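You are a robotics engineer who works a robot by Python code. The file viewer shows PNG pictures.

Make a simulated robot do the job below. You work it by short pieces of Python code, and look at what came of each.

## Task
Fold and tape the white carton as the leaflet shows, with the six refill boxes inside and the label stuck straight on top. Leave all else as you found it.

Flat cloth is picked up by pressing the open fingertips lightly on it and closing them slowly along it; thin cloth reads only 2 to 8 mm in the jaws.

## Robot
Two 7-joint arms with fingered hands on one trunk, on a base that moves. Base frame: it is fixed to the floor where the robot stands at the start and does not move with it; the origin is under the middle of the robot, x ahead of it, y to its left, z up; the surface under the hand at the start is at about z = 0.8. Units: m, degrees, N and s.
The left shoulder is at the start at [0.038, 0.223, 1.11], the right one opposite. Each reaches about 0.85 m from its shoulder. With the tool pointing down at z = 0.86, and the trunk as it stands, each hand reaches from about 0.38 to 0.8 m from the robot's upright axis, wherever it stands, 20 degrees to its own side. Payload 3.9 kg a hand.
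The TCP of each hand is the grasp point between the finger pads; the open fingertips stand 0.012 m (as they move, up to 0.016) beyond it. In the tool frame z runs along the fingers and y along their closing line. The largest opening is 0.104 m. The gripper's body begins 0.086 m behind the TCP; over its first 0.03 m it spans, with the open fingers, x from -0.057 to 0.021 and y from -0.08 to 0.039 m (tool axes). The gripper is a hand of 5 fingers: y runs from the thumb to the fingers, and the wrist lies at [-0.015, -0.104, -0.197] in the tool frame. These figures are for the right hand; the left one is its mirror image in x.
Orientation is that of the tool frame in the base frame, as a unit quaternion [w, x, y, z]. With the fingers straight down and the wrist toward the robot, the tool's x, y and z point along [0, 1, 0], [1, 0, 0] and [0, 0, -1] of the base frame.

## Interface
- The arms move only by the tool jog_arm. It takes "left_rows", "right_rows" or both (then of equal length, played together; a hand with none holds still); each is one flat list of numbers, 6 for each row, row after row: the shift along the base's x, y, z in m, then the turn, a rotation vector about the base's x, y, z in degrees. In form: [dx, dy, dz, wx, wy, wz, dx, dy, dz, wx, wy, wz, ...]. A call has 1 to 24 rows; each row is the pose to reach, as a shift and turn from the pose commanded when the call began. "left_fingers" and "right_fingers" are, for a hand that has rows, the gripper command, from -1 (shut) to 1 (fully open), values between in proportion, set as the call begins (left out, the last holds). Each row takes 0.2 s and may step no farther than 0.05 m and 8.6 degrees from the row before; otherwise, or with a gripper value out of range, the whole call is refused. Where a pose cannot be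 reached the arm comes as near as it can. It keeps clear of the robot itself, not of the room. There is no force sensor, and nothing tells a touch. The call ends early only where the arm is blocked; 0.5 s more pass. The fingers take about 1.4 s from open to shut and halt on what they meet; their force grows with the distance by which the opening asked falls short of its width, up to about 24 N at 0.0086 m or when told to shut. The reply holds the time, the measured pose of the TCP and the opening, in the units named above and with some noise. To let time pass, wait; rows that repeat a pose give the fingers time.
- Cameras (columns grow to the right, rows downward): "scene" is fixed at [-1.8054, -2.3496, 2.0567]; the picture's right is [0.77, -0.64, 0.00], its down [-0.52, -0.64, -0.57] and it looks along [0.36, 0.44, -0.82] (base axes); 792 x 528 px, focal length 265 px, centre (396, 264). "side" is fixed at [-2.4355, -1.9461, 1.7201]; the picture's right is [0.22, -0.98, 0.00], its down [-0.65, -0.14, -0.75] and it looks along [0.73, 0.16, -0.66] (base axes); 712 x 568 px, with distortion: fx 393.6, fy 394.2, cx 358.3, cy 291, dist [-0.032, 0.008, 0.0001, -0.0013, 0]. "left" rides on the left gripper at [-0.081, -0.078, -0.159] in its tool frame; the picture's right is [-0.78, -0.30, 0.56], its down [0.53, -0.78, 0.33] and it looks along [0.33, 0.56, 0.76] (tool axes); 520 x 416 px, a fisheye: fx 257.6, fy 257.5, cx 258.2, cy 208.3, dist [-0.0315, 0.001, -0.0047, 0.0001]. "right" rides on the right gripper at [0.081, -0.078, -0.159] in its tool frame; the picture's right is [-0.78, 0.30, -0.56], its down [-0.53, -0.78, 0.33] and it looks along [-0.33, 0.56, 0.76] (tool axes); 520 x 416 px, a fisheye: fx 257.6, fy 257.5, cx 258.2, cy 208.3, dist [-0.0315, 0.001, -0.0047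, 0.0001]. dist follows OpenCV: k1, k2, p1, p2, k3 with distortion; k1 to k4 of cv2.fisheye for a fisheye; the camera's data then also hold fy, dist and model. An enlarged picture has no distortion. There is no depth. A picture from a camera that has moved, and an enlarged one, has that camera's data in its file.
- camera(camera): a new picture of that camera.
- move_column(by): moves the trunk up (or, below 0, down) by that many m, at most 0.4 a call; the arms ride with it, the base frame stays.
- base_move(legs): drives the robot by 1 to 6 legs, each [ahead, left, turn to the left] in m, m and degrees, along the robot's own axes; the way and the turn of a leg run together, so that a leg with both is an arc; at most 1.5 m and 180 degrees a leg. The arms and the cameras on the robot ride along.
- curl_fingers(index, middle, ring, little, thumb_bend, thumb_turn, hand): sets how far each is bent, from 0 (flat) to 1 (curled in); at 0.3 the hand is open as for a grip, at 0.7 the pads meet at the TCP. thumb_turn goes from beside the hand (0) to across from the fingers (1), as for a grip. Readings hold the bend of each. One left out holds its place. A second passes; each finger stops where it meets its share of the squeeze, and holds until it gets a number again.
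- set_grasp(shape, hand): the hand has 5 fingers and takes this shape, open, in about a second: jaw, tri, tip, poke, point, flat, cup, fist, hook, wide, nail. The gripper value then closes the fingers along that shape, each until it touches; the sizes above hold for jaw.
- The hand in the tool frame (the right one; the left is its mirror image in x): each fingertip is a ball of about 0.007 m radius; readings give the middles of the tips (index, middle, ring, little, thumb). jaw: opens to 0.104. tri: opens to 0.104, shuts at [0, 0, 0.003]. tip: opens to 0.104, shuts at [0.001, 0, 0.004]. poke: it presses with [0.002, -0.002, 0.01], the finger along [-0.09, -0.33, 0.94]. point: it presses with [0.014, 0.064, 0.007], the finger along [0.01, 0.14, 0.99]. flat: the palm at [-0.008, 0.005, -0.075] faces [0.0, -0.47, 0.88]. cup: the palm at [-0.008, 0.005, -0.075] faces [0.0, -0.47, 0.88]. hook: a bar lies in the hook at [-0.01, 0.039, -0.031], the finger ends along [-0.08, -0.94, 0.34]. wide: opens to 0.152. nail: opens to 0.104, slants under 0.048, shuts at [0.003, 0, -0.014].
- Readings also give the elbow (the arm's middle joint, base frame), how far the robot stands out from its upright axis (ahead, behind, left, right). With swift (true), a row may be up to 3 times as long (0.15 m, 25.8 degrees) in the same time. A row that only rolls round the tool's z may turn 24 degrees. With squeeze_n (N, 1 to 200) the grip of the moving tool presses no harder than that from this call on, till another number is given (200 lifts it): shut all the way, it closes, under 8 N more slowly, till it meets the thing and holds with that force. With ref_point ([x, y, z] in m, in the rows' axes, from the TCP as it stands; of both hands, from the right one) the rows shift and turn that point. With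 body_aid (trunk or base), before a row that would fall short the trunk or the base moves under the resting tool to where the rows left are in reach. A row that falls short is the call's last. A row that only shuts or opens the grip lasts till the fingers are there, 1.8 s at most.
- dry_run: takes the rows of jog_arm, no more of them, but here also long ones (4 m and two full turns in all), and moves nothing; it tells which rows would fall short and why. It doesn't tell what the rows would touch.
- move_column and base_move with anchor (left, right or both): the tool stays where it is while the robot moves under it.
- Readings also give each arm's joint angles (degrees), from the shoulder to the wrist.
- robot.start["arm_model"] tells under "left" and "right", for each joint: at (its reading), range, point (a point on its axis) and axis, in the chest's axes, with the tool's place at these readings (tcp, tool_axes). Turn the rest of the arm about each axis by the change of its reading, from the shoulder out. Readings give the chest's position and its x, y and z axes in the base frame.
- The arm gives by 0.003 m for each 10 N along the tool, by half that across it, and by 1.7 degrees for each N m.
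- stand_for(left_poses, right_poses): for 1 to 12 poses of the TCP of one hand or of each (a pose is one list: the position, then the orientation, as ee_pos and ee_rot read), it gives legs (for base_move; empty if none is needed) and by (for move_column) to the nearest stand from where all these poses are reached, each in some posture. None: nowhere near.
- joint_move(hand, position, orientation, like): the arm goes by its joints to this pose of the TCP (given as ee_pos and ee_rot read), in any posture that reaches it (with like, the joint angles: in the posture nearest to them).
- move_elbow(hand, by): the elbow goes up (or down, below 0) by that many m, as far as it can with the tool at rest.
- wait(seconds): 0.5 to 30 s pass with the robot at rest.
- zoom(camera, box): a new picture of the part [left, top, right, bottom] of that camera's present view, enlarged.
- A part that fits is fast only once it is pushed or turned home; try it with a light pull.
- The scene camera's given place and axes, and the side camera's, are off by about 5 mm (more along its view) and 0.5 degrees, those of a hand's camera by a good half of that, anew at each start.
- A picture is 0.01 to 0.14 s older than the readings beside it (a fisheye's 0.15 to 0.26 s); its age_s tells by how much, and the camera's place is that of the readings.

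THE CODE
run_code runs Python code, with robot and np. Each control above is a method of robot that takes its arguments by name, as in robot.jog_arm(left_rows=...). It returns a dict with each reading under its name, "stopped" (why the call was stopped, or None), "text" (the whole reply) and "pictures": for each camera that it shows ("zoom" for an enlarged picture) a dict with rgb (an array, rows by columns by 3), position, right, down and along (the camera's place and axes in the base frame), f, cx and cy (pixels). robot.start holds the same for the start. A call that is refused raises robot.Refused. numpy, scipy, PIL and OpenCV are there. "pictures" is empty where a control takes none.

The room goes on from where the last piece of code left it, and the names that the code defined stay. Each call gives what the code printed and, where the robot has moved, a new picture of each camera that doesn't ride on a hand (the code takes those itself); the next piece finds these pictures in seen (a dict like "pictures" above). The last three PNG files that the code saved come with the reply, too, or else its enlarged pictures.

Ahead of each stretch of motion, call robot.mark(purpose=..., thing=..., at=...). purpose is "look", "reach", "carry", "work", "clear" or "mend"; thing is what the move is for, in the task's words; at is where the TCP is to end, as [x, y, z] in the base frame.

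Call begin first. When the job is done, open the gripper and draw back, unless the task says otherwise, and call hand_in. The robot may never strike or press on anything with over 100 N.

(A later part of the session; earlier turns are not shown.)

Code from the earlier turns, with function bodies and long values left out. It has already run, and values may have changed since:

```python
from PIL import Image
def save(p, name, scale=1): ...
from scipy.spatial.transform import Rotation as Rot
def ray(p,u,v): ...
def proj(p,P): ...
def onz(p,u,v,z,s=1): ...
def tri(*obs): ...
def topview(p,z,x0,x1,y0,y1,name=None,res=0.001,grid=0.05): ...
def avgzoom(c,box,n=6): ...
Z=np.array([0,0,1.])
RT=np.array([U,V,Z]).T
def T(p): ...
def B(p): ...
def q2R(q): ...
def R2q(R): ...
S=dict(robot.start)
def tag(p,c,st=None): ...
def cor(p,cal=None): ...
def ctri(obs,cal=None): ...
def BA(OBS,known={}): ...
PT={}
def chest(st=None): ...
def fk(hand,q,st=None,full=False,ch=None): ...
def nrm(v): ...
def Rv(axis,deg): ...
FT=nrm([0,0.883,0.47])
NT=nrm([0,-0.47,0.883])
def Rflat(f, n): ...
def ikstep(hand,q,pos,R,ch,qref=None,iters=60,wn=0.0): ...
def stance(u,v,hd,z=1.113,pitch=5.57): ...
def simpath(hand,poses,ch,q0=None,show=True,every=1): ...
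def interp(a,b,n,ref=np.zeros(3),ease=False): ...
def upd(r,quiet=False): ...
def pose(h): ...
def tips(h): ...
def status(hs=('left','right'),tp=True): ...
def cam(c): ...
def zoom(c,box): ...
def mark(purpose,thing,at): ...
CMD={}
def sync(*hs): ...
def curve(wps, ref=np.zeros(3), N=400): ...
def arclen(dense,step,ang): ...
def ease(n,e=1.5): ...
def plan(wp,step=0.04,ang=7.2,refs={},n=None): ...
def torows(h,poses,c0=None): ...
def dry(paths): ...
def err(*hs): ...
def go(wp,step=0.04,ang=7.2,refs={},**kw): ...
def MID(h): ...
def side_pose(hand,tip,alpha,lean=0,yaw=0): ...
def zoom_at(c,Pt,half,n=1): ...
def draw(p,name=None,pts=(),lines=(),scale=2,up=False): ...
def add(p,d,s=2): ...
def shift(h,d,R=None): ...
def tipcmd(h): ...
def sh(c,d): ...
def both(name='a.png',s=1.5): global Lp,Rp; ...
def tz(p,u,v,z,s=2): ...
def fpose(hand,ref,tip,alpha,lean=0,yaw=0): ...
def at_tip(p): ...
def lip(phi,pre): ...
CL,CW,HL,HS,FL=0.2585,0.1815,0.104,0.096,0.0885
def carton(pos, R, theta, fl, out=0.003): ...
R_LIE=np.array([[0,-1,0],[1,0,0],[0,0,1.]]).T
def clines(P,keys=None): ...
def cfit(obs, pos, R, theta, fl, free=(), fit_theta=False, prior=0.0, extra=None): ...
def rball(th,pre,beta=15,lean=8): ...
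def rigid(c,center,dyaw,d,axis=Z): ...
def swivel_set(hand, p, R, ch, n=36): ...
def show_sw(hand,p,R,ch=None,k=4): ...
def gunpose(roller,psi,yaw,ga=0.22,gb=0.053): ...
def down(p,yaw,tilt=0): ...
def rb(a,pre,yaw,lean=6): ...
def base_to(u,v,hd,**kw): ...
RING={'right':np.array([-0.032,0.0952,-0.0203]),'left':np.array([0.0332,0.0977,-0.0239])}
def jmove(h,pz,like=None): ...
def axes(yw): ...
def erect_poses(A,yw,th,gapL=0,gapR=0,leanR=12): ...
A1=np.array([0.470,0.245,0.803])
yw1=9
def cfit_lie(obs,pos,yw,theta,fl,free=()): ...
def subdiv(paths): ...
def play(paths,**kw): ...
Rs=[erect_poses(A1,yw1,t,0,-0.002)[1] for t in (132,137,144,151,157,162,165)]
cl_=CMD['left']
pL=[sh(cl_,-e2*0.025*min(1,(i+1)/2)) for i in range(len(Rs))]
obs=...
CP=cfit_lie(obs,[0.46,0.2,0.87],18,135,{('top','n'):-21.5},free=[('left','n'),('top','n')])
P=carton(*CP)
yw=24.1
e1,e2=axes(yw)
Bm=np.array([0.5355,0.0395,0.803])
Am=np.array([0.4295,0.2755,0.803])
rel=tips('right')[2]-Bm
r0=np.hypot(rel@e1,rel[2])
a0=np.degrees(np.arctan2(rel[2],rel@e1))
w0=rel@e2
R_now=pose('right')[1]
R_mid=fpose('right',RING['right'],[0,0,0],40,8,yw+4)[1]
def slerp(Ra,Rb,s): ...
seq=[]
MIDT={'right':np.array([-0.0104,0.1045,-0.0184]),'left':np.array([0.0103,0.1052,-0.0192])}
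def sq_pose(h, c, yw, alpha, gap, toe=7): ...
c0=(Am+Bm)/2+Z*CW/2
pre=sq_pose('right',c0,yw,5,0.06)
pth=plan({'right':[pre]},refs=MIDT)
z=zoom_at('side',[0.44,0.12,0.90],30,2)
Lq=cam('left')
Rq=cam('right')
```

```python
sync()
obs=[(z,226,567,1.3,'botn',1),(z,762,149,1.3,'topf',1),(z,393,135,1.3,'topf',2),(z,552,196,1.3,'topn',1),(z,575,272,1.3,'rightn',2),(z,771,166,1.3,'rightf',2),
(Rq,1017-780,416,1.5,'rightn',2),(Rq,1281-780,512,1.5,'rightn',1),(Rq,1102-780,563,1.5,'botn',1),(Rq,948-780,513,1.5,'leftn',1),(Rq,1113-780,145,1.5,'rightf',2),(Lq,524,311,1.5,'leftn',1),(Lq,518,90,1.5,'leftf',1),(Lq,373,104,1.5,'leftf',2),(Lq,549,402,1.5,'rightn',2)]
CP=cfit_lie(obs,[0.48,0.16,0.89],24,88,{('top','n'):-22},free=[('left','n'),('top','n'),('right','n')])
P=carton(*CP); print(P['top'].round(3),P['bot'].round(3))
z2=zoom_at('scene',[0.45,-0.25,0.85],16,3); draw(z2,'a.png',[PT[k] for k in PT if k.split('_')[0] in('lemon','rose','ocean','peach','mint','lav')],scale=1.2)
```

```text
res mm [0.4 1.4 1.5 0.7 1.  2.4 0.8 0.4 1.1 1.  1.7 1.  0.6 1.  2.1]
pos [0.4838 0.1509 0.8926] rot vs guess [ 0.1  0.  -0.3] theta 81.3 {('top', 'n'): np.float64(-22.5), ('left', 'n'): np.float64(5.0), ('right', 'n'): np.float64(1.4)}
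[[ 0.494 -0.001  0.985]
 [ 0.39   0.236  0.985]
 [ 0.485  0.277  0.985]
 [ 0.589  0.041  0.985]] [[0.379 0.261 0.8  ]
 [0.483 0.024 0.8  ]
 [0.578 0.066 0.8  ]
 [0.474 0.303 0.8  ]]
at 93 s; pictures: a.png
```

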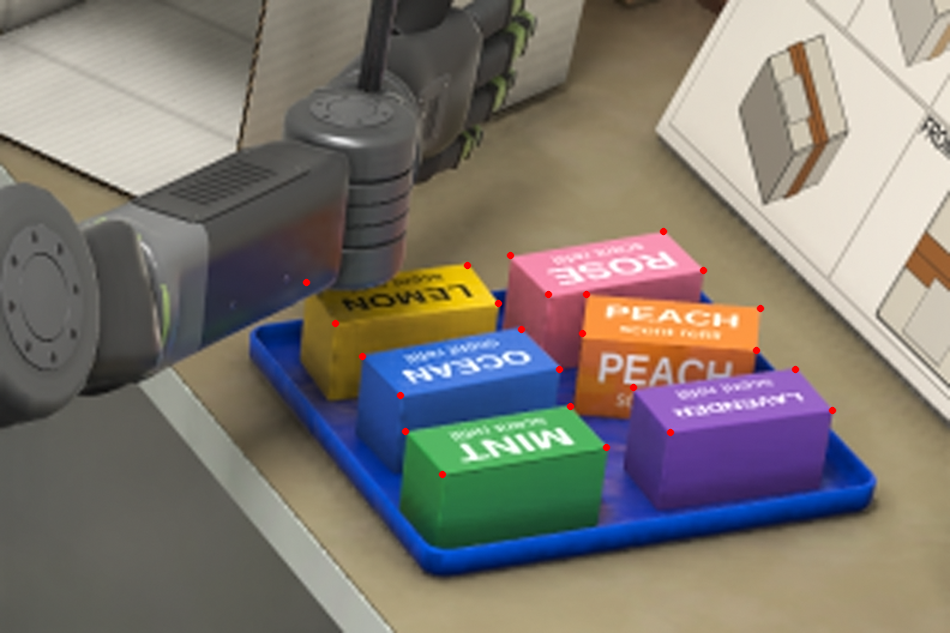

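```python
yw=23.8; e1,e2=axes(yw); c0=np.array([0.4785,0.1635,0.894])
def both_sq(c,yw,al,gap,dz=0.0): return {h:sh(sq_pose(h,c,yw,al,gap),[0,0,0]) for h in('left','right')}
a=both_sq(c0+[0,0,0.004],yw,0,0.025); b=both_sq(c0+[0,0,0.004],yw,0,0.0); c=both_sq(c0+[0,0,0.004],yw,0,-0.012)
p1=plan({'left':[a['left']],'right':[sq_pose('right',c0+[0,0,0.004],yw,0,0.04)]},refs=MIDT,step=0.035)
for h in p1: p1[h]+=interp(p1[h][-1],b[h],3)+interp(b[h],c[h],2)
simpath('left',p1['left'],chest(),every=4); simpath('right',p1['right'],chest(),every=40)
mark('reach','white carton',c['right'][0])
play(p1); status(); err()
z=zoom_at('side',[0.44,0.12,0.90],30,2); draw(z,'b.png',scale=1.3)
Lq=cam('left'); Rq=cam('right'); Image.fromarray(np.hstack([draw(Lq,scale=1.5),draw(Rq,scale=1.5)])).save('a.png')
```

```text
0 [-25  36  14 109 110 -36  40] err 0.000 elbow [-0.257  0.29   0.97 ] wrist [0.039 0.349 0.943]
4 [ -9  23   6 100 100 -24  20] err 0.000 elbow [-0.181  0.238  0.917] wrist [0.114 0.306 0.909]
8 [ -2  15   5  94 100 -22   6] err 0.000 elbow [-0.14   0.202  0.9  ] wrist [0.152 0.28  0.893]
11 [ -2  14   3  94  97 -20   8] err 0.000 elbow [-0.136  0.197  0.899] wrist [0.161 0.261 0.893]
0 [ 28  13 -30  68 113 -27   5] err 0.000 elbow [ 0.116 -0.363  0.939] wrist [ 0.377 -0.214  0.902]
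11 [ 24   4 -30  70 110 -19  -6] err 0.000 elbow [ 0.091 -0.313  0.923] wrist [ 0.337 -0.138  0.893]
left tcp [0.3735 0.1995 0.9078] q [ -2  15   3  95  94 -18  11] elbow [-0.138  0.198  0.898] bend [0.0, 0.0, 0.0, 0.0, 0.7, 0.0] w 0.0
   tips [[0.4215, 0.2881, 0.9193], [0.4325, 0.2938, 0.8967], [0.4226, 0.2886, 0.8754], [0.3989, 0.2781, 0.8528], [0.3791, 0.2719, 0.948]]
right tcp [0.4357 0.0606 0.9083] q [ 24   4 -31  71 109 -18  -4] elbow [ 0.095 -0.316  0.92 ] bend [0.0, 0.0, 0.0, 0.0, 0.32, 0.0] w 0.0
   tips [[0.5343, 0.0357, 0.9211], [0.545, 0.0394, 0.8988], [0.5361, 0.0364, 0.8763], [0.5122, 0.0244, 0.8541], [0.4937, 0.0151, 0.948]]
t 95.5 robot [-0.105 -0.105] 9.7 chest [-0.129 -0.11   1.215] pitch 0.9 [-0.33, 0.061]
left dev mm [-0.1  4.5 -0.5] deg [0.23 0.28 1.32]
right dev mm [ 4.  -3.5 -0.1] deg [-0.36 -0.25 -1.58]
at 96 s; pictures: scene, side, b.png, a.png
```

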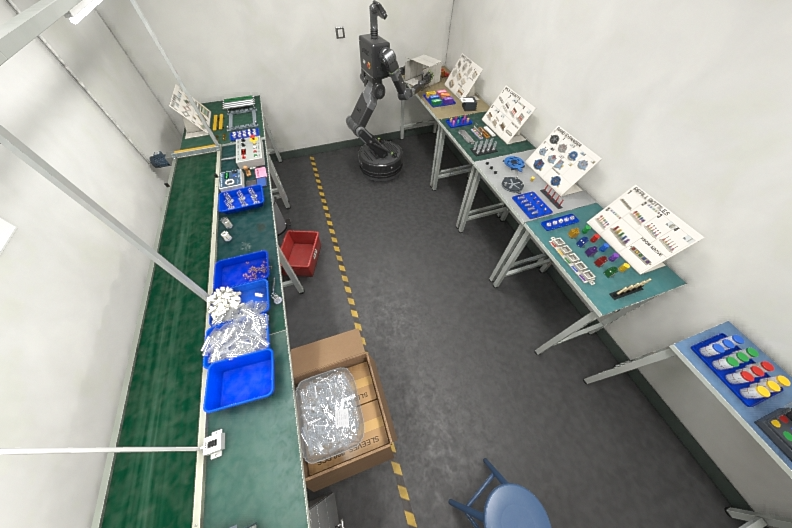

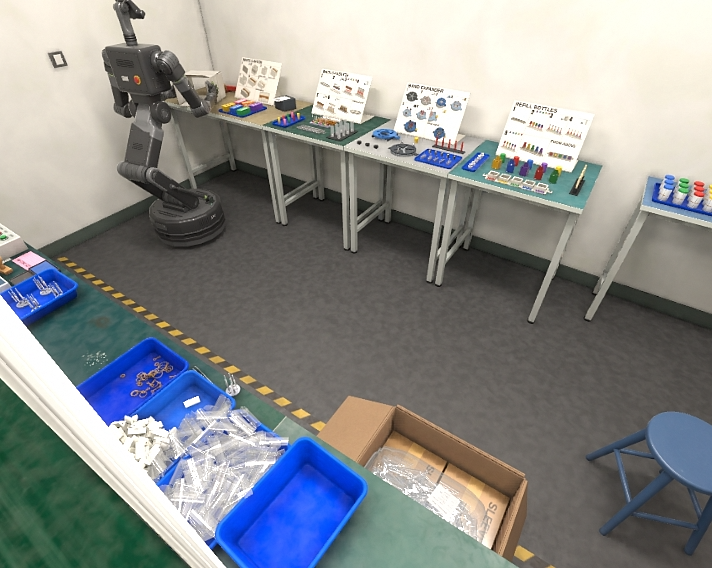

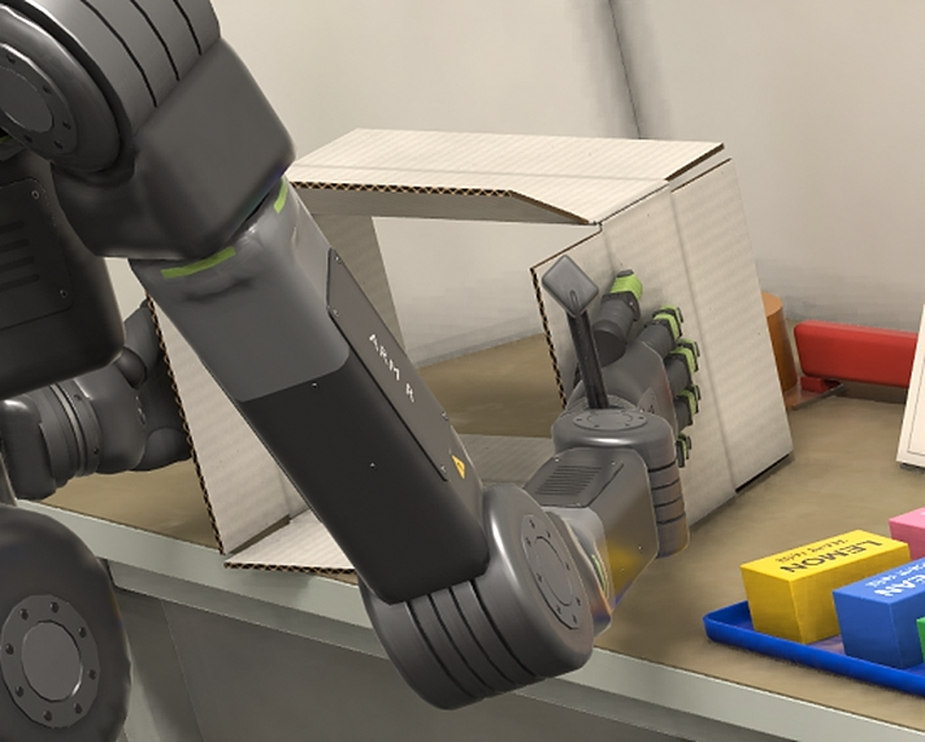

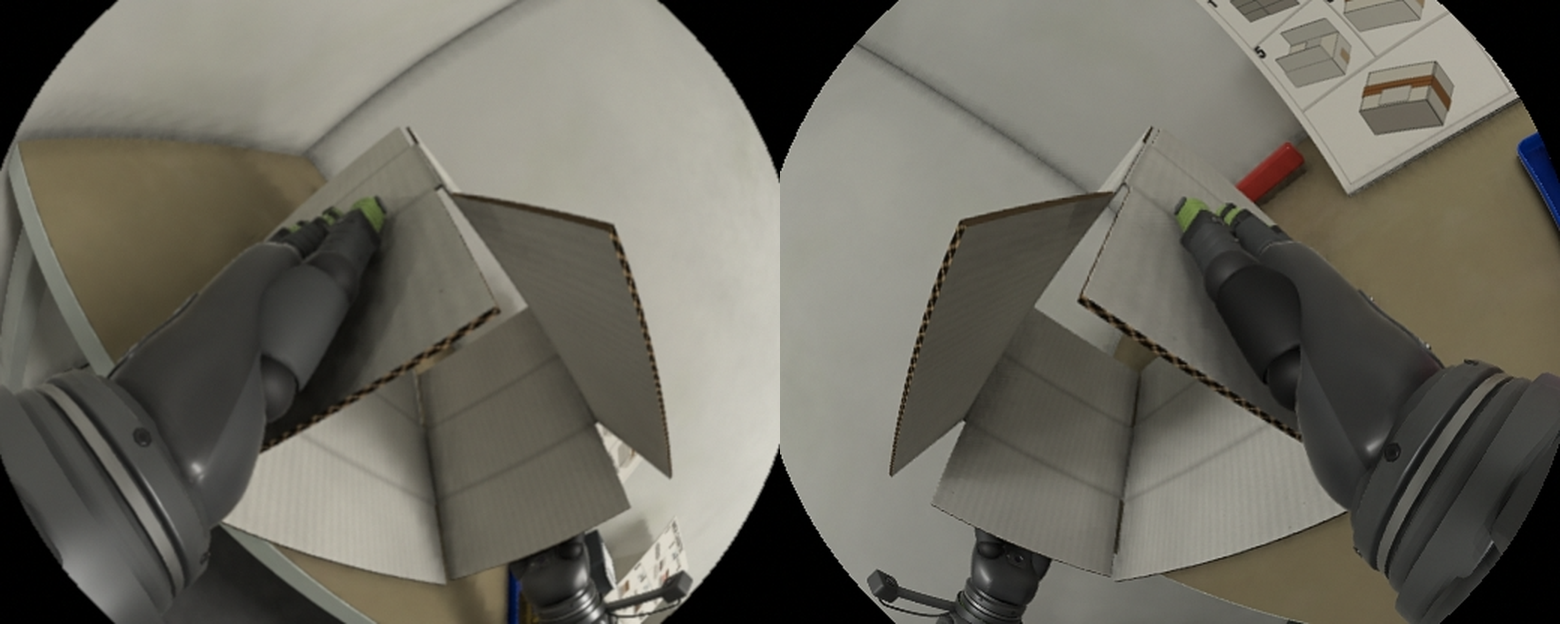

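```python
c1=np.array([0.47,0.10,0.9405]); yw1_=20.0; GAP=-0.016
def rot_state(s):
    al=90*s; k=np.clip((s-0.1)/0.7,0,1); k=k*k*(3-2*k)
    c=c0+(c1-c0)*k; a=np.radians(al)
    c[2]=0.8+0.094*np.cos(a)+0.1405*np.sin(a)+0.016
    y=yw+(yw1_-yw)*k
    # the fingertips sit 4 mm off the middle, toward the top wall
    return c+0.004*(Rv(-axes(y)[0],al)@Z),y,al
ss=[0]+list(ease(14)[0]); st=[rot_state(s) for s in ss]
paths={h:[sq_pose(h,c0+[0,0,0.006],yw,0,GAP)]+[sq_pose(h,c,y,al,GAP) for c,y,al in st] for h in('left','right')}
simpath('left',paths['left'],chest(),every=3); simpath('right',paths['right'],chest(),every=3); dry(paths)
```

```text
0 [ -1  14   2  95  95 -19  10] err 0.000 elbow [-0.135  0.198  0.897] wrist [0.162 0.258 0.895]
3 [  1  13   6 107  53 -33  57] err 0.000 elbow [-0.121  0.195  0.896] wrist [0.165 0.259 0.971]
6 [ 16  12   8 115  37 -72  87] err 0.000 elbow [-0.038  0.2    0.911] wrist [0.194 0.259 1.096]
9 [ 34  12   4 107  38 -98 103] err 0.000 elbow [0.05  0.219 0.96 ] wrist [0.251 0.259 1.183]
12 [  49   11    2   87   41 -112  111] err 0.000 elbow [0.11  0.221 1.016] wrist [0.329 0.276 1.218]
15 [  59   11    1   64   42 -115  112] err 0.000 elbow [0.141 0.225 1.063] wrist [0.396 0.301 1.208]
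0 [ 24   4 -31  71 109 -18  -4] err 0.000 elbow [ 0.092 -0.314  0.921] wrist [ 0.335 -0.134  0.895]
3 [ 58  25 -86  83 130  14  28] err 0.000 elbow [ 0.22  -0.401  1.05 ] wrist [ 0.338 -0.133  0.971]
6 [ 101   21 -127   91  164   15   51] err 0.000 elbow [ 0.268 -0.375  1.259] wrist [ 0.36  -0.136  1.096]
9 [ 117   16 -139   85  164  -11   79] err 0.000 elbow [ 0.249 -0.348  1.341] wrist [ 0.404 -0.141  1.183]
12 [ 112   10 -135   60  164  -45   90] err 0.000 elbow [ 0.259 -0.313  1.317] wrist [ 0.476 -0.126  1.218]
15 [  91  -10 -131    3  164  -88   90] err 0.006 elbow [ 0.251 -0.2    1.203] wrist [ 0.538 -0.104  1.208]
dry: every row is in reach
at 96 s; pictures: scene, side
```

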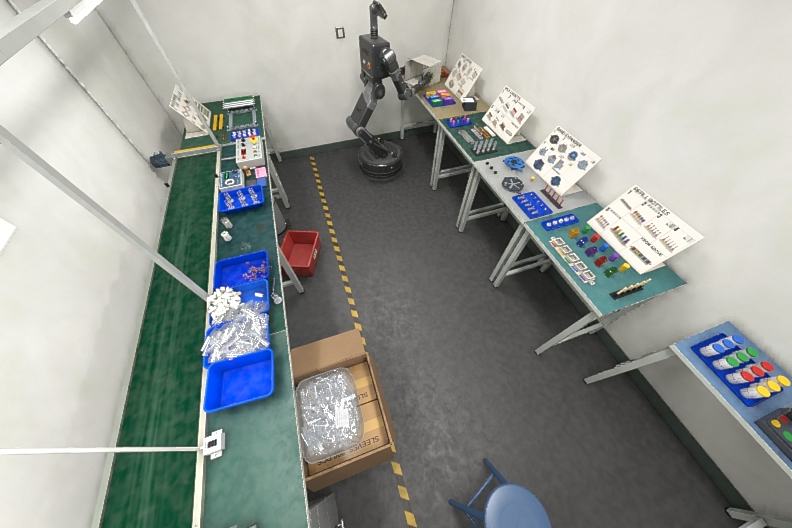

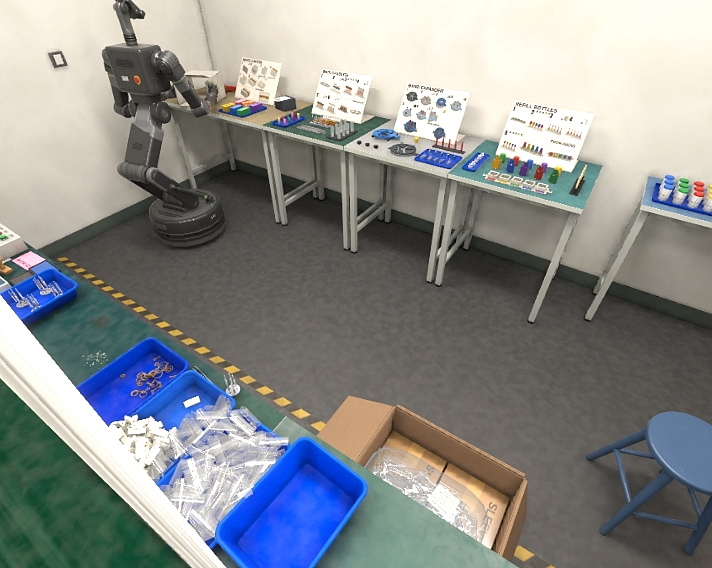

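```python
ch=stance(-0.055,-0.052,19,1.215,0.9)
qL,_=ikstep('left',S['left_joint angles'],B(paths['left'][0][0]),RT@paths['left'][0][1],ch); qR,_=ikstep('right',S['right_joint angles'],B(paths['right'][0][0]),RT@paths['right'][0][1],ch)
simpath('left',paths['left'],ch,q0=qL,every=5); simpath('right',paths['right'],ch,q0=qR,every=5)
mark('carry','white carton',paths['right'][-1][0])
r=base_to(-0.03,-0.045,19,anchor='both'); status(); err()
```

```text
0 [ -8  11 -10 105  84 -16  15] err 0.000 elbow [-0.138  0.217  0.893] wrist [0.162 0.258 0.895]
5 [  4  -6   3 125  30 -67  72] err 0.000 elbow [-0.047  0.151  0.89 ] wrist [0.181 0.26  1.058]
10 [  35  -11    1  114   23 -115  100] err 0.000 elbow [0.113 0.178 0.959] wrist [0.275 0.262 1.201]
15 [  52    6  -14   81   53 -115  127] err 0.000 elbow [0.153 0.285 1.028] wrist [0.396 0.301 1.208]
0 [  4  23 -27  99 108  -9   4] err 0.000 elbow [ 0.125 -0.352  0.911] wrist [ 0.335 -0.134  0.895]
5 [  82   52 -111  119  164   31   22] err 0.000 elbow [ 0.336 -0.413  1.174] wrist [ 0.35  -0.133  1.058]
10 [ 133   35 -147  112  137   -8  108] err 0.048 elbow [ 0.314 -0.353  1.388] wrist [ 0.419 -0.123  1.219]
15 [ 116   31 -135   79  153  -53  104] err 0.000 elbow [ 0.358 -0.312  1.323] wrist [ 0.543 -0.102  1.208]
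left tcp [0.374  0.1995 0.9079] q [ -9  11  -8 106  83 -15  16] elbow [-0.141  0.216  0.895] bend [0.0, 0.0, 0.0, 0.0, 0.7, 0.0] w 0.0961
   tips [[0.4219, 0.2869, 0.9204], [0.4309, 0.2903, 0.8974], [0.423, 0.2871, 0.875], [0.399, 0.2791, 0.8536], [0.3786, 0.2719, 0.9483]]
right tcp [0.4377 0.0571 0.9087] q [  3  23 -27  99 108  -6   3] elbow [ 0.122 -0.356  0.912] bend [0.0, 0.0, 0.0, 0.0, 0.32, 0.0] w 0.0
   tips [[0.5344, 0.0326, 0.9215], [0.5438, 0.0372, 0.8977], [0.5348, 0.0334, 0.8761], [0.5139, 0.0199, 0.8545], [0.4936, 0.011, 0.9519]]
t 98.5 robot [-0.026 -0.047] 18.6 chest [-0.052 -0.057  1.215] pitch 0.8 [-0.33, 0.061]
left dev mm [ 0.4  4.5 -0.4] deg [0.39 0.25 2.12]
right dev mm [ 6.  -7.   0.3] deg [-0.22 -0.34 -2.39]
at 99 s; pictures: scene, side
```

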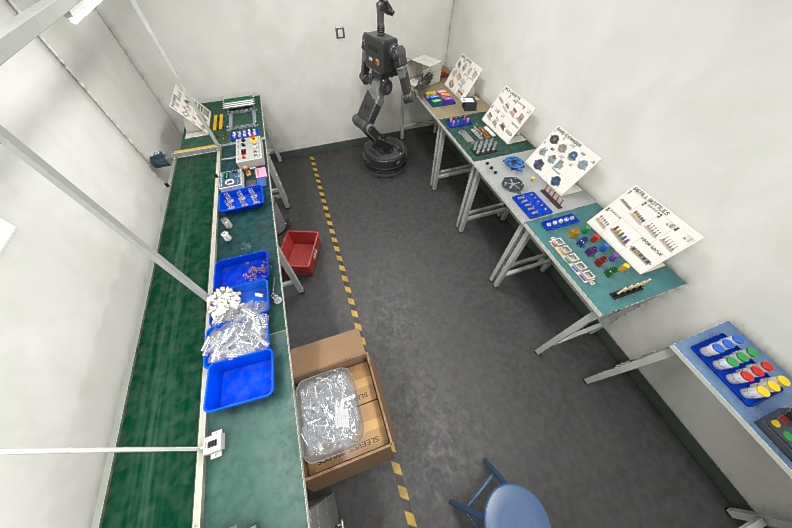

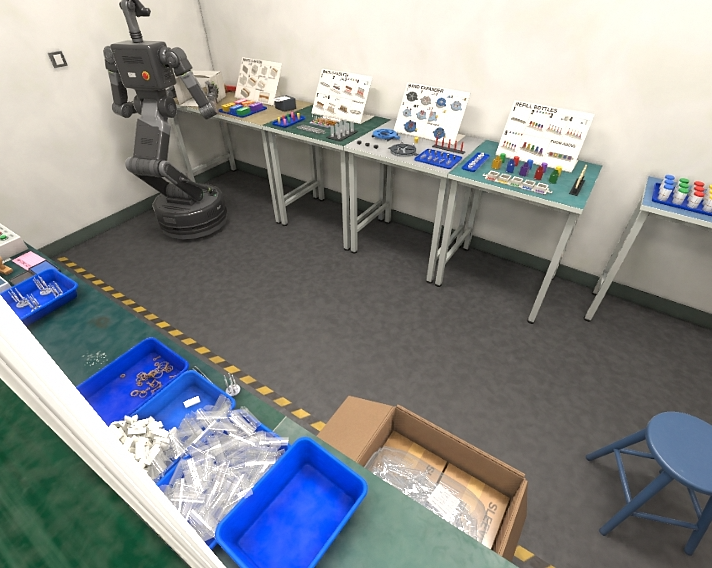

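```python
r=upd(robot.move_elbow(hand='right',by=-0.03)); status(['right'],False); err()
GAP=-0.013
paths={h:[sq_pose(h,c0+[0,0,0.008],yw,0,GAP)]+[sq_pose(h,c,y,al,GAP) for c,y,al in st] for h in('left','right')}
simpath('left',paths['left'],chest(),every=5); simpath('right',paths['right'],chest(),every=3); dry(paths)
```

```text
right tcp [0.4374 0.0569 0.909 ] q [ -1  13 -16  99  91 -17  11] elbow [ 0.088 -0.316  0.893] bend [0.0, 0.0, 0.0, 0.0, 0.7, 0.0] w 0.0959
t 99.6 robot [-0.026 -0.047] 18.6 chest [-0.053 -0.057  1.215] pitch 0.8 [-0.33, 0.061]
left dev mm [ 0.4  4.5 -0.5] deg [0.39 0.25 2.12]
right dev mm [ 5.7 -7.1  0.6] deg [-0.04 -0.36 -2.46]
0 [ -8  12  -9 105  86 -16  15] err 0.000 elbow [-0.139  0.219  0.895] wrist [0.161 0.26  0.897]
5 [  3  -3   3 125  32 -66  73] err 0.000 elbow [-0.05   0.16   0.889] wrist [0.18  0.263 1.058]
10 [  35   -7    1  114   26 -114  102] err 0.000 elbow [0.112 0.19  0.956] wrist [0.274 0.265 1.201]
15 [  52    7  -14   82   54 -115  127] err 0.000 elbow [0.152 0.287 1.028] wrist [0.395 0.303 1.208]
0 [  0  14 -17  99  90 -19  13] err 0.000 elbow [ 0.094 -0.319  0.895] wrist [ 0.336 -0.137  0.897]
3 [  1   9 -11 110  51 -35  55] err 0.000 elbow [ 0.093 -0.293  0.891] wrist [ 0.339 -0.136  0.971]
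6 [ 14   5  -6 121  36 -74  85] err 0.000 elbow [ 0.155 -0.248  0.902] wrist [ 0.361 -0.138  1.096]
9 [  31    6   -3  116   40 -103  103] err 0.000 elbow [ 0.238 -0.227  0.944] wrist [ 0.405 -0.144  1.183]
12 [  44    9   -6   99   49 -115  116] err 0.000 elbow [ 0.298 -0.228  0.995] wrist [ 0.477 -0.129  1.218]
15 [  54   13  -15   79   60 -115  122] err 0.000 elbow [ 0.331 -0.235  1.037] wrist [ 0.544 -0.105  1.208]
dry: every row is in reach
at 100 s; pictures: scene, side
```

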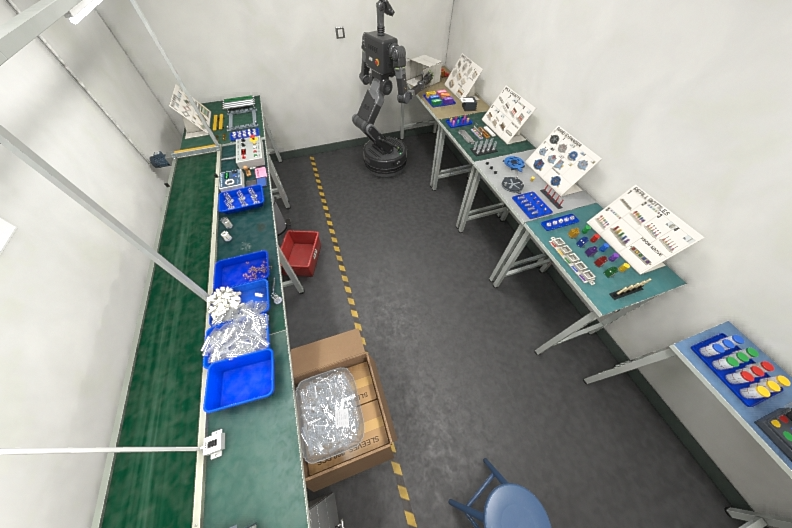

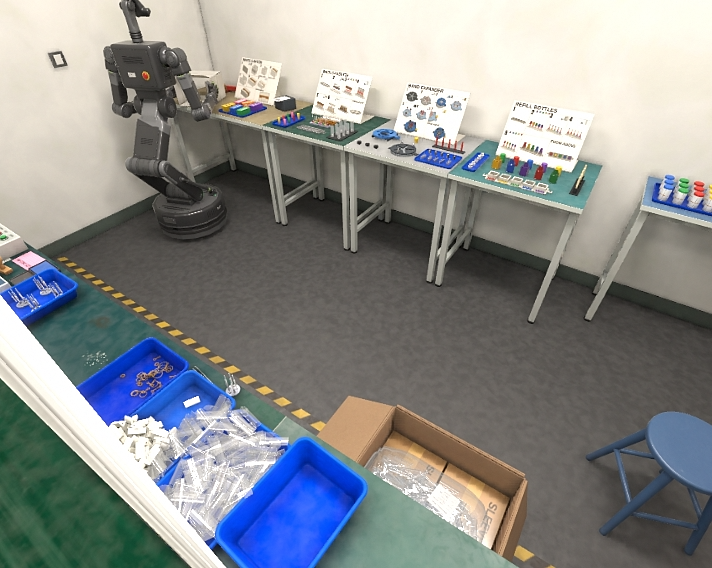

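```python
play({h:p[:11] for h,p in paths.items()}); status(tp=False); err(); print(st[9])
z=zoom_at('side',[0.44,0.12,0.98],36,2); draw(z,'b.png',scale=1.2)
```

```text
left tcp [0.4195 0.1659 1.0626] q [  38   14  -16  115   44 -102  124] elbow [0.086 0.307 0.971] bend [0.0, 0.0, 0.0, 0.0, 0.7, 0.0] w 0.0001
right tcp [0.4728 0.022  1.0621] q [  38   18  -11  113   49 -103  116] elbow [ 0.282 -0.279  0.974] bend [0.0, 0.0, 0.0, 0.0, 0.32, 0.0] w 0.0959
t 102.4 robot [-0.026 -0.047] 18.6 chest [-0.051 -0.056  1.216] pitch 0.9 [-0.33, 0.061]
left dev mm [ 1.4  4.1 -1.1] deg [1.78 1.   1.55]
right dev mm [ 5.2 -7.7 -1.4] deg [-2.24 -1.06 -1.78]
(array([0.4741, 0.1079, 0.9868]), np.float64(20.401840150844645), np.float64(59.285714285714285))
at 102 s; pictures: scene, side, b.png
```

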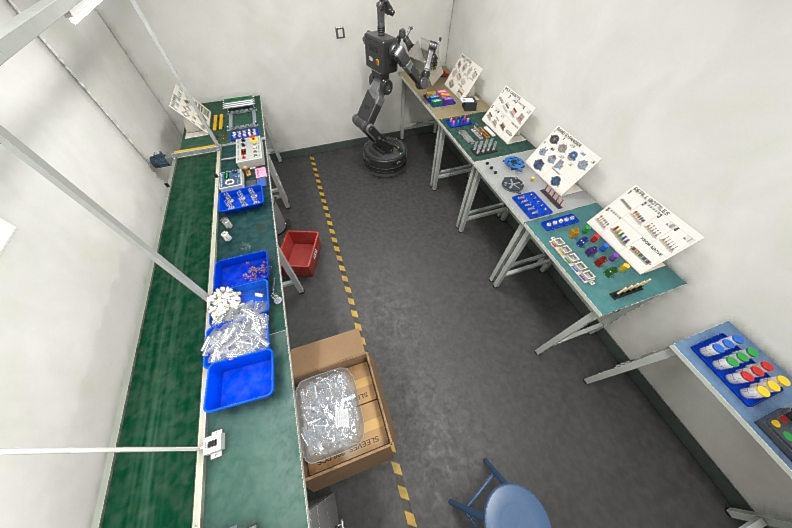

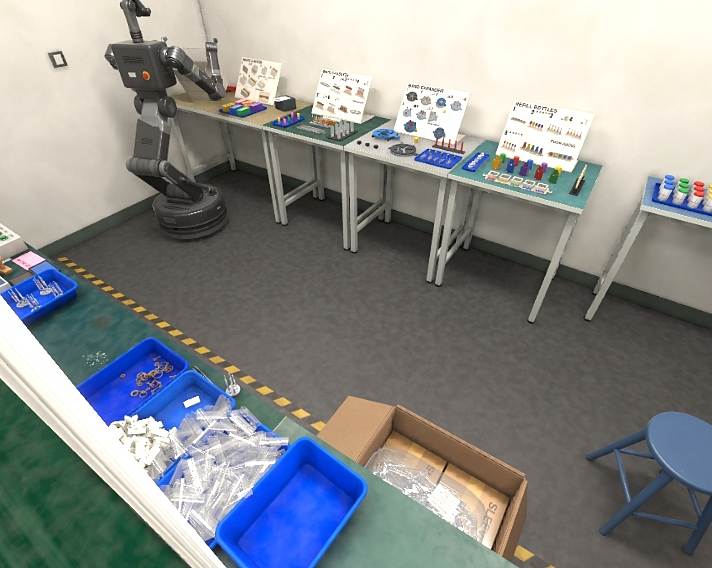

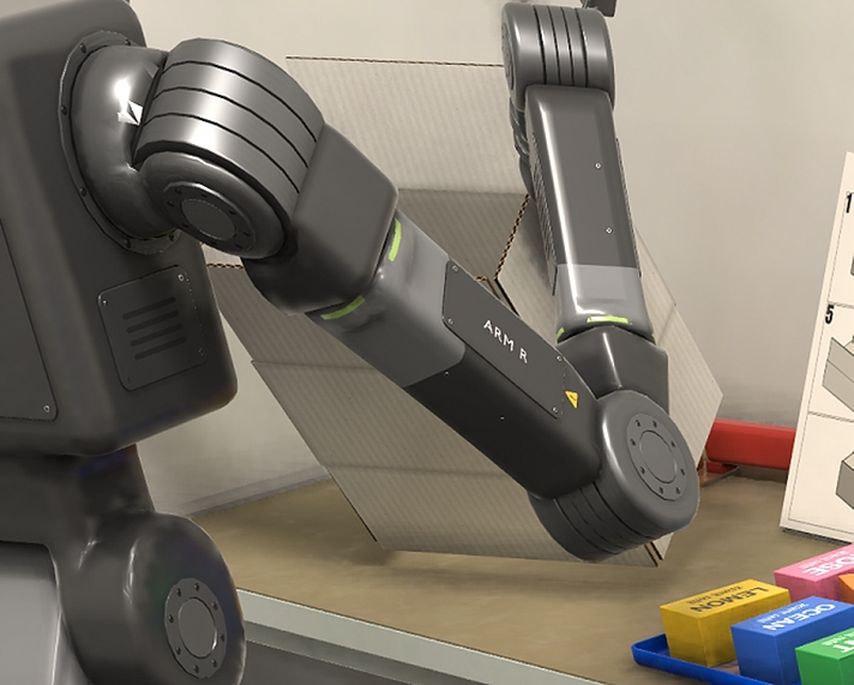

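```python
def elbow_for(h,pz,q6=-102,ch=None):
    res=[r for r in swivel_set(h,*pz,ch or chest()) if r[0][5]<0 and r[0][5]>=q6]
    r=min(res,key=lambda r:r[1][2]); return r
r_=elbow_for('left',paths['left'][-1]); print(r_)
if r_[1][1]<0.415:
    play({h:p[11:] for h,p in paths.items()}); status(); err()
    z=zoom_at('side',[0.46,0.1,0.95],32,2); draw(z,'b.png',scale=1.3)
    Lq=cam('left'); Rq=cam('right'); Image.fromarray(np.hstack([draw(Lq,scale=1.5),draw(Rq,scale=1.5)])).save('a.png')
```

```text
(array([ 58.8833,  21.8671, -35.5724,  82.3426,  75.2182, -99.4048, 134.4993]), array([0.1332, 0.3598, 1.0667]), array([0.3953, 0.3034, 1.208 ]), np.float64(15.595181012279824))
left tcp [0.4616 0.1759 1.0383] q [  58   18  -31   82   69 -105  134] elbow [0.142 0.343 1.06 ] bend [0.0, 0.0, 0.01, 0.0, 0.7, 0.0] w 0.0001
   tips [[0.45, 0.2364, 0.9595], [0.4304, 0.2282, 0.9494], [0.4094, 0.2202, 0.9594], [0.3886, 0.216, 0.9839], [0.4767, 0.2506, 1.0055]]
right tcp [0.5137 0.0296 1.0376] q [  58   23  -29   80   72 -107  127] elbow [ 0.348 -0.283  1.064] bend [0.0, 0.0, 0.0, 0.0, 0.32, 0.0] w 0.0
   tips [[0.5458, -0.0235, 0.959], [0.5245, -0.0316, 0.9489], [0.5041, -0.0396, 0.9585], [0.4845, -0.05, 0.9836], [0.575, -0.0181, 1.0051]]
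t 104.0 robot [-0.026 -0.047] 18.6 chest [-0.048 -0.055  1.217] pitch 1.0 [-0.33, 0.061]
left dev mm [ 2.2  5.1 -1.5] deg [2.45 1.   0.12]
right dev mm [ 5.9 -8.5 -1.8] deg [-2.71 -1.03  0.03]
at 104 s; pictures: scene, side, b.png, a.png
```

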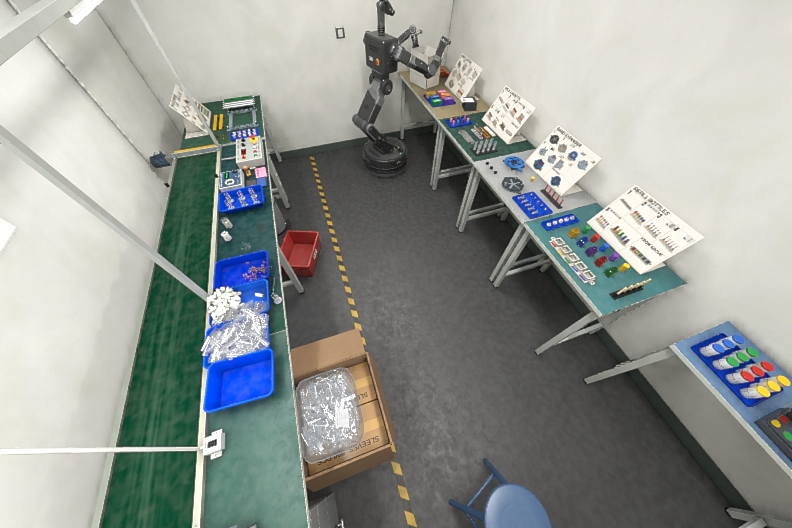

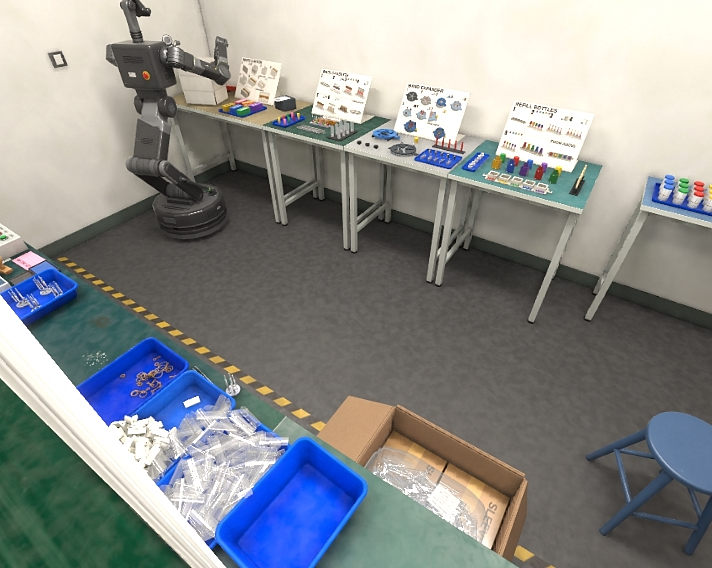

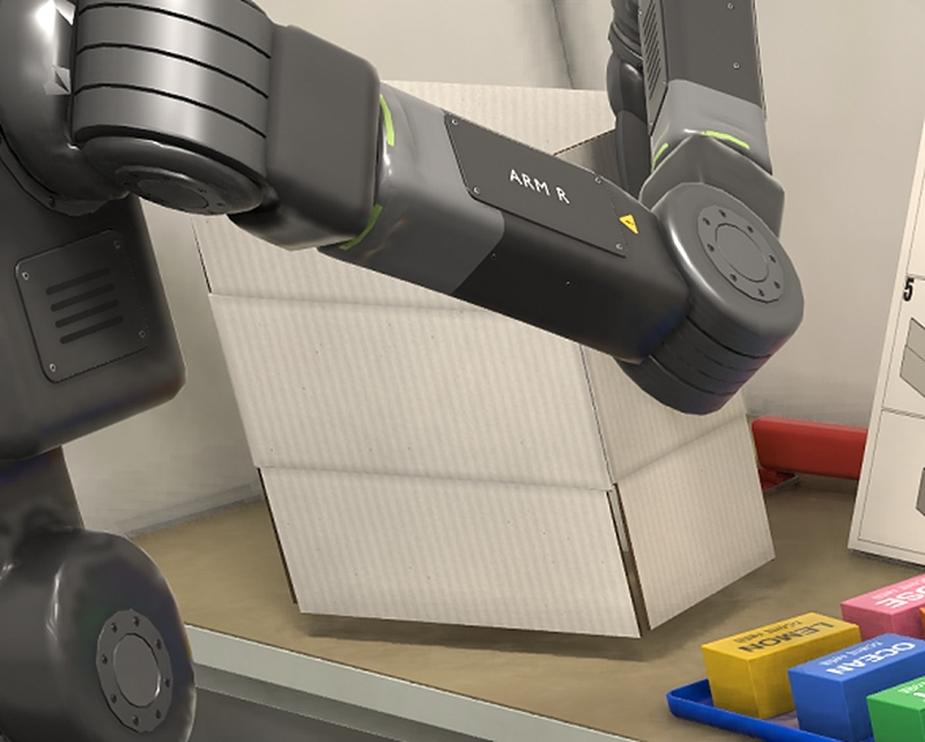

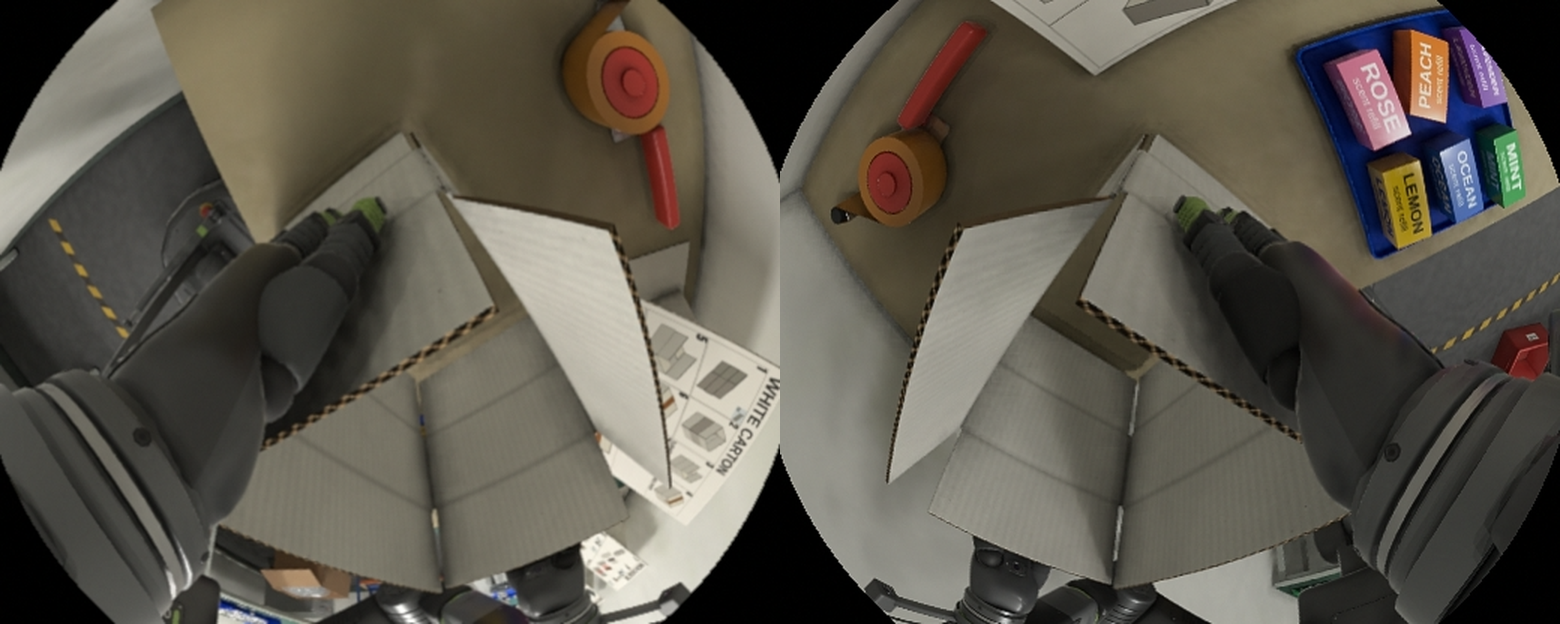

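```python
status(); err()
z=zoom_at('side',[0.47,0.10,0.94],60,3); save(z,'z.png',1.3)
Lq=cam('left'); Rq=cam('right')
Image.fromarray(np.hstack([Lq['rgb'],Rq['rgb']]).astype(np.uint8)).resize((1560,624),Image.LANCZOS).save('h.png')
z2=zoom_at('scene',[0.47,0.10,0.94],45,3); save(z2,'z2.png',1.3)
print(z['rgb'].shape,z2['rgb'].shape)
```

```text
left tcp [0.4616 0.1759 1.0383] q [  58   18  -31   82   69 -105  134] elbow [0.142 0.343 1.06 ] bend [0.0, 0.0, 0.01, 0.0, 0.7, 0.0] w 0.0001
   tips [[0.45, 0.2364, 0.9595], [0.4304, 0.2282, 0.9494], [0.4094, 0.2202, 0.9594], [0.3886, 0.216, 0.9839], [0.4767, 0.2506, 1.0055]]
right tcp [0.5137 0.0296 1.0376] q [  58   23  -29   80   72 -107  127] elbow [ 0.348 -0.283  1.064] bend [0.0, 0.0, 0.0, 0.0, 0.32, 0.0] w 0.0
   tips [[0.5458, -0.0235, 0.959], [0.5245, -0.0316, 0.9489], [0.5041, -0.0396, 0.9585], [0.4845, -0.05, 0.9836], [0.575, -0.0181, 1.0051]]
t 104.0 robot [-0.026 -0.047] 18.6 chest [-0.048 -0.055  1.217] pitch 1.0 [-0.33, 0.061]
left dev mm [ 2.2  5.1 -1.5] deg [2.45 1.   0.12]
right dev mm [ 5.9 -8.5 -1.8] deg [-2.71 -1.03  0.03]
(571, 712, 3) (528, 792, 3)
at 104 s; pictures: z.png, h.png, z2.png
```

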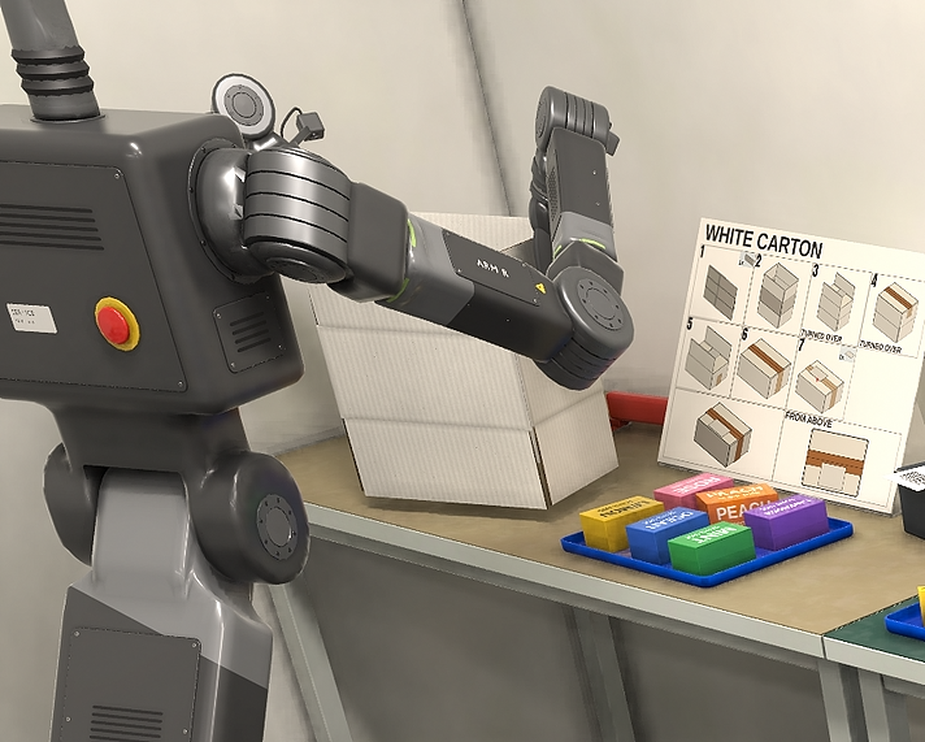

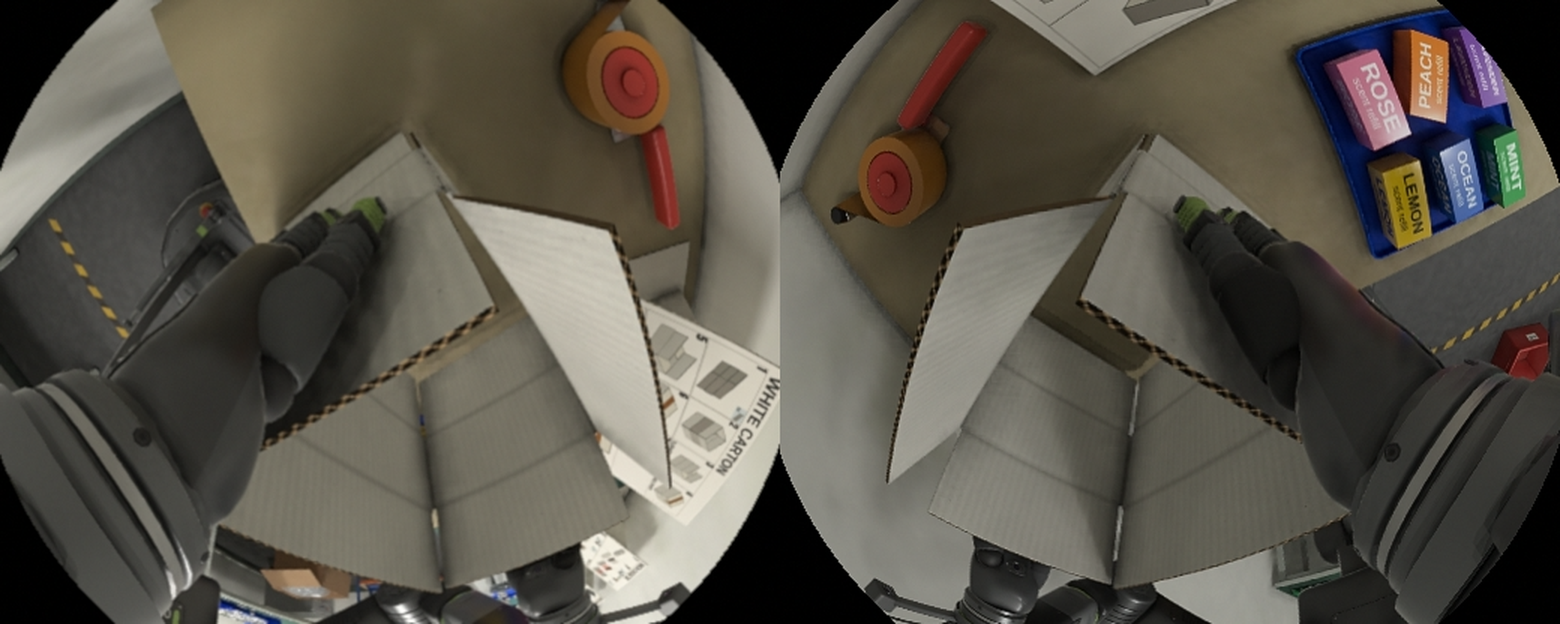

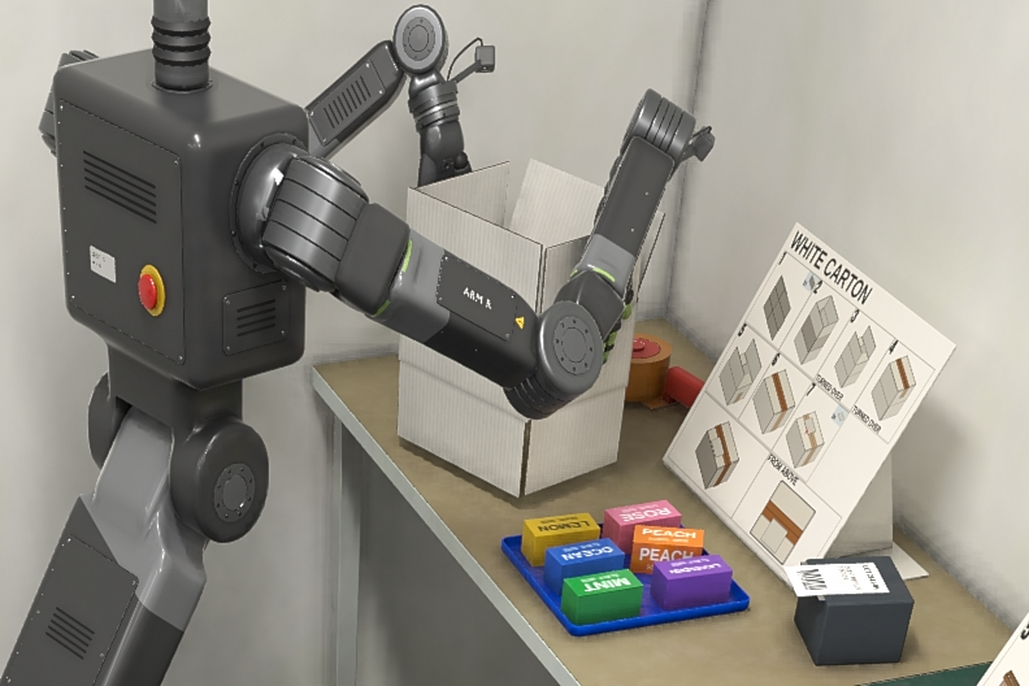

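```python
e1,e2=axes(20); RU=Rv(-e1,90)@Rv(Z,20)@R_LIE
obs=[(z2,407,187,1.3,'botn',1),(z2,540,246,1.3,'botn',2),(z2,399,435,1.3,'botf',1),(z2,519,497,1.3,'botf',2),(z2,523,496,1.3,'rightf',1),(z2,617,461,1.3,'rightf',2),
(z,366,497,1.3,'botf',1),(z,545,510,1.3,'botf',2),(z,551,504,1.3,'rightf',1),(z,619,466,1.3,'rightf',2),
(Lq,612,228,1.5,'topn',2),(Lq,671,487,1.5,'topn',1),(Lq,495,312,1.5,'leftn',1),(Rq,180,226,1.5,'topn',1),(Rq,109,481,1.5,'topn',2),(Rq,302,302,1.5,'rightn',2),(Rq,150,513,1.5,'leftn',1),(Rq,332,586,1.5,'leftn',2),(Lq,626,516,1.5,'rightn',2),(Lq,444,587,1.5,'rightn',1)]
pos,R,th,fl=cfit(obs,np.array([0.474,0.101,0.9565]),RU,88,{('top','n'):-22},free=[('top','n'),('left','n'),('right','n'),('bot','n')],fit_theta=True)
P=carton(pos,R,th,fl)
for k in ('botf','rightf','topf','leftf'): print(k,P[k][1].round(4),P[k][2].round(4))
draw(z2,'z2.png',lines=clines(P),scale=1.3)
Image.fromarray(np.hstack([draw(Lq,lines=clines(P),scale=1.5),draw(Rq,lines=clines(P),scale=1.5)])).save('h.png')
```

```text
res mm [2.  1.1 3.1 2.6 1.5 1.5 1.9 1.6 1.1 2.  0.5 0.7 1.7 2.9 1.6 0.2 1.1 2.7 2.4 1.8]
pos [0.4718 0.096  0.9589] rot vs guess [ 0.  -0.1 -0.4] theta 90.1 {('top', 'n'): np.float64(-22.8), ('left', 'n'): np.float64(2.1), ('right', 'n'): np.float64(3.1), ('bot', 'n'): np.float64(1.1)}
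botf [0.3414 0.1834 0.8182] [ 0.4263 -0.0544  0.8182]
rightf [ 0.434  -0.0581  0.8222] [0.5991 0.0012 0.8226]
topf [0.6028 0.0089 0.8186] [0.5179 0.2467 0.8186]
leftf [0.5102 0.2503 0.8226] [0.3451 0.191  0.8223]
at 104 s; pictures: z2.png, h.png
```

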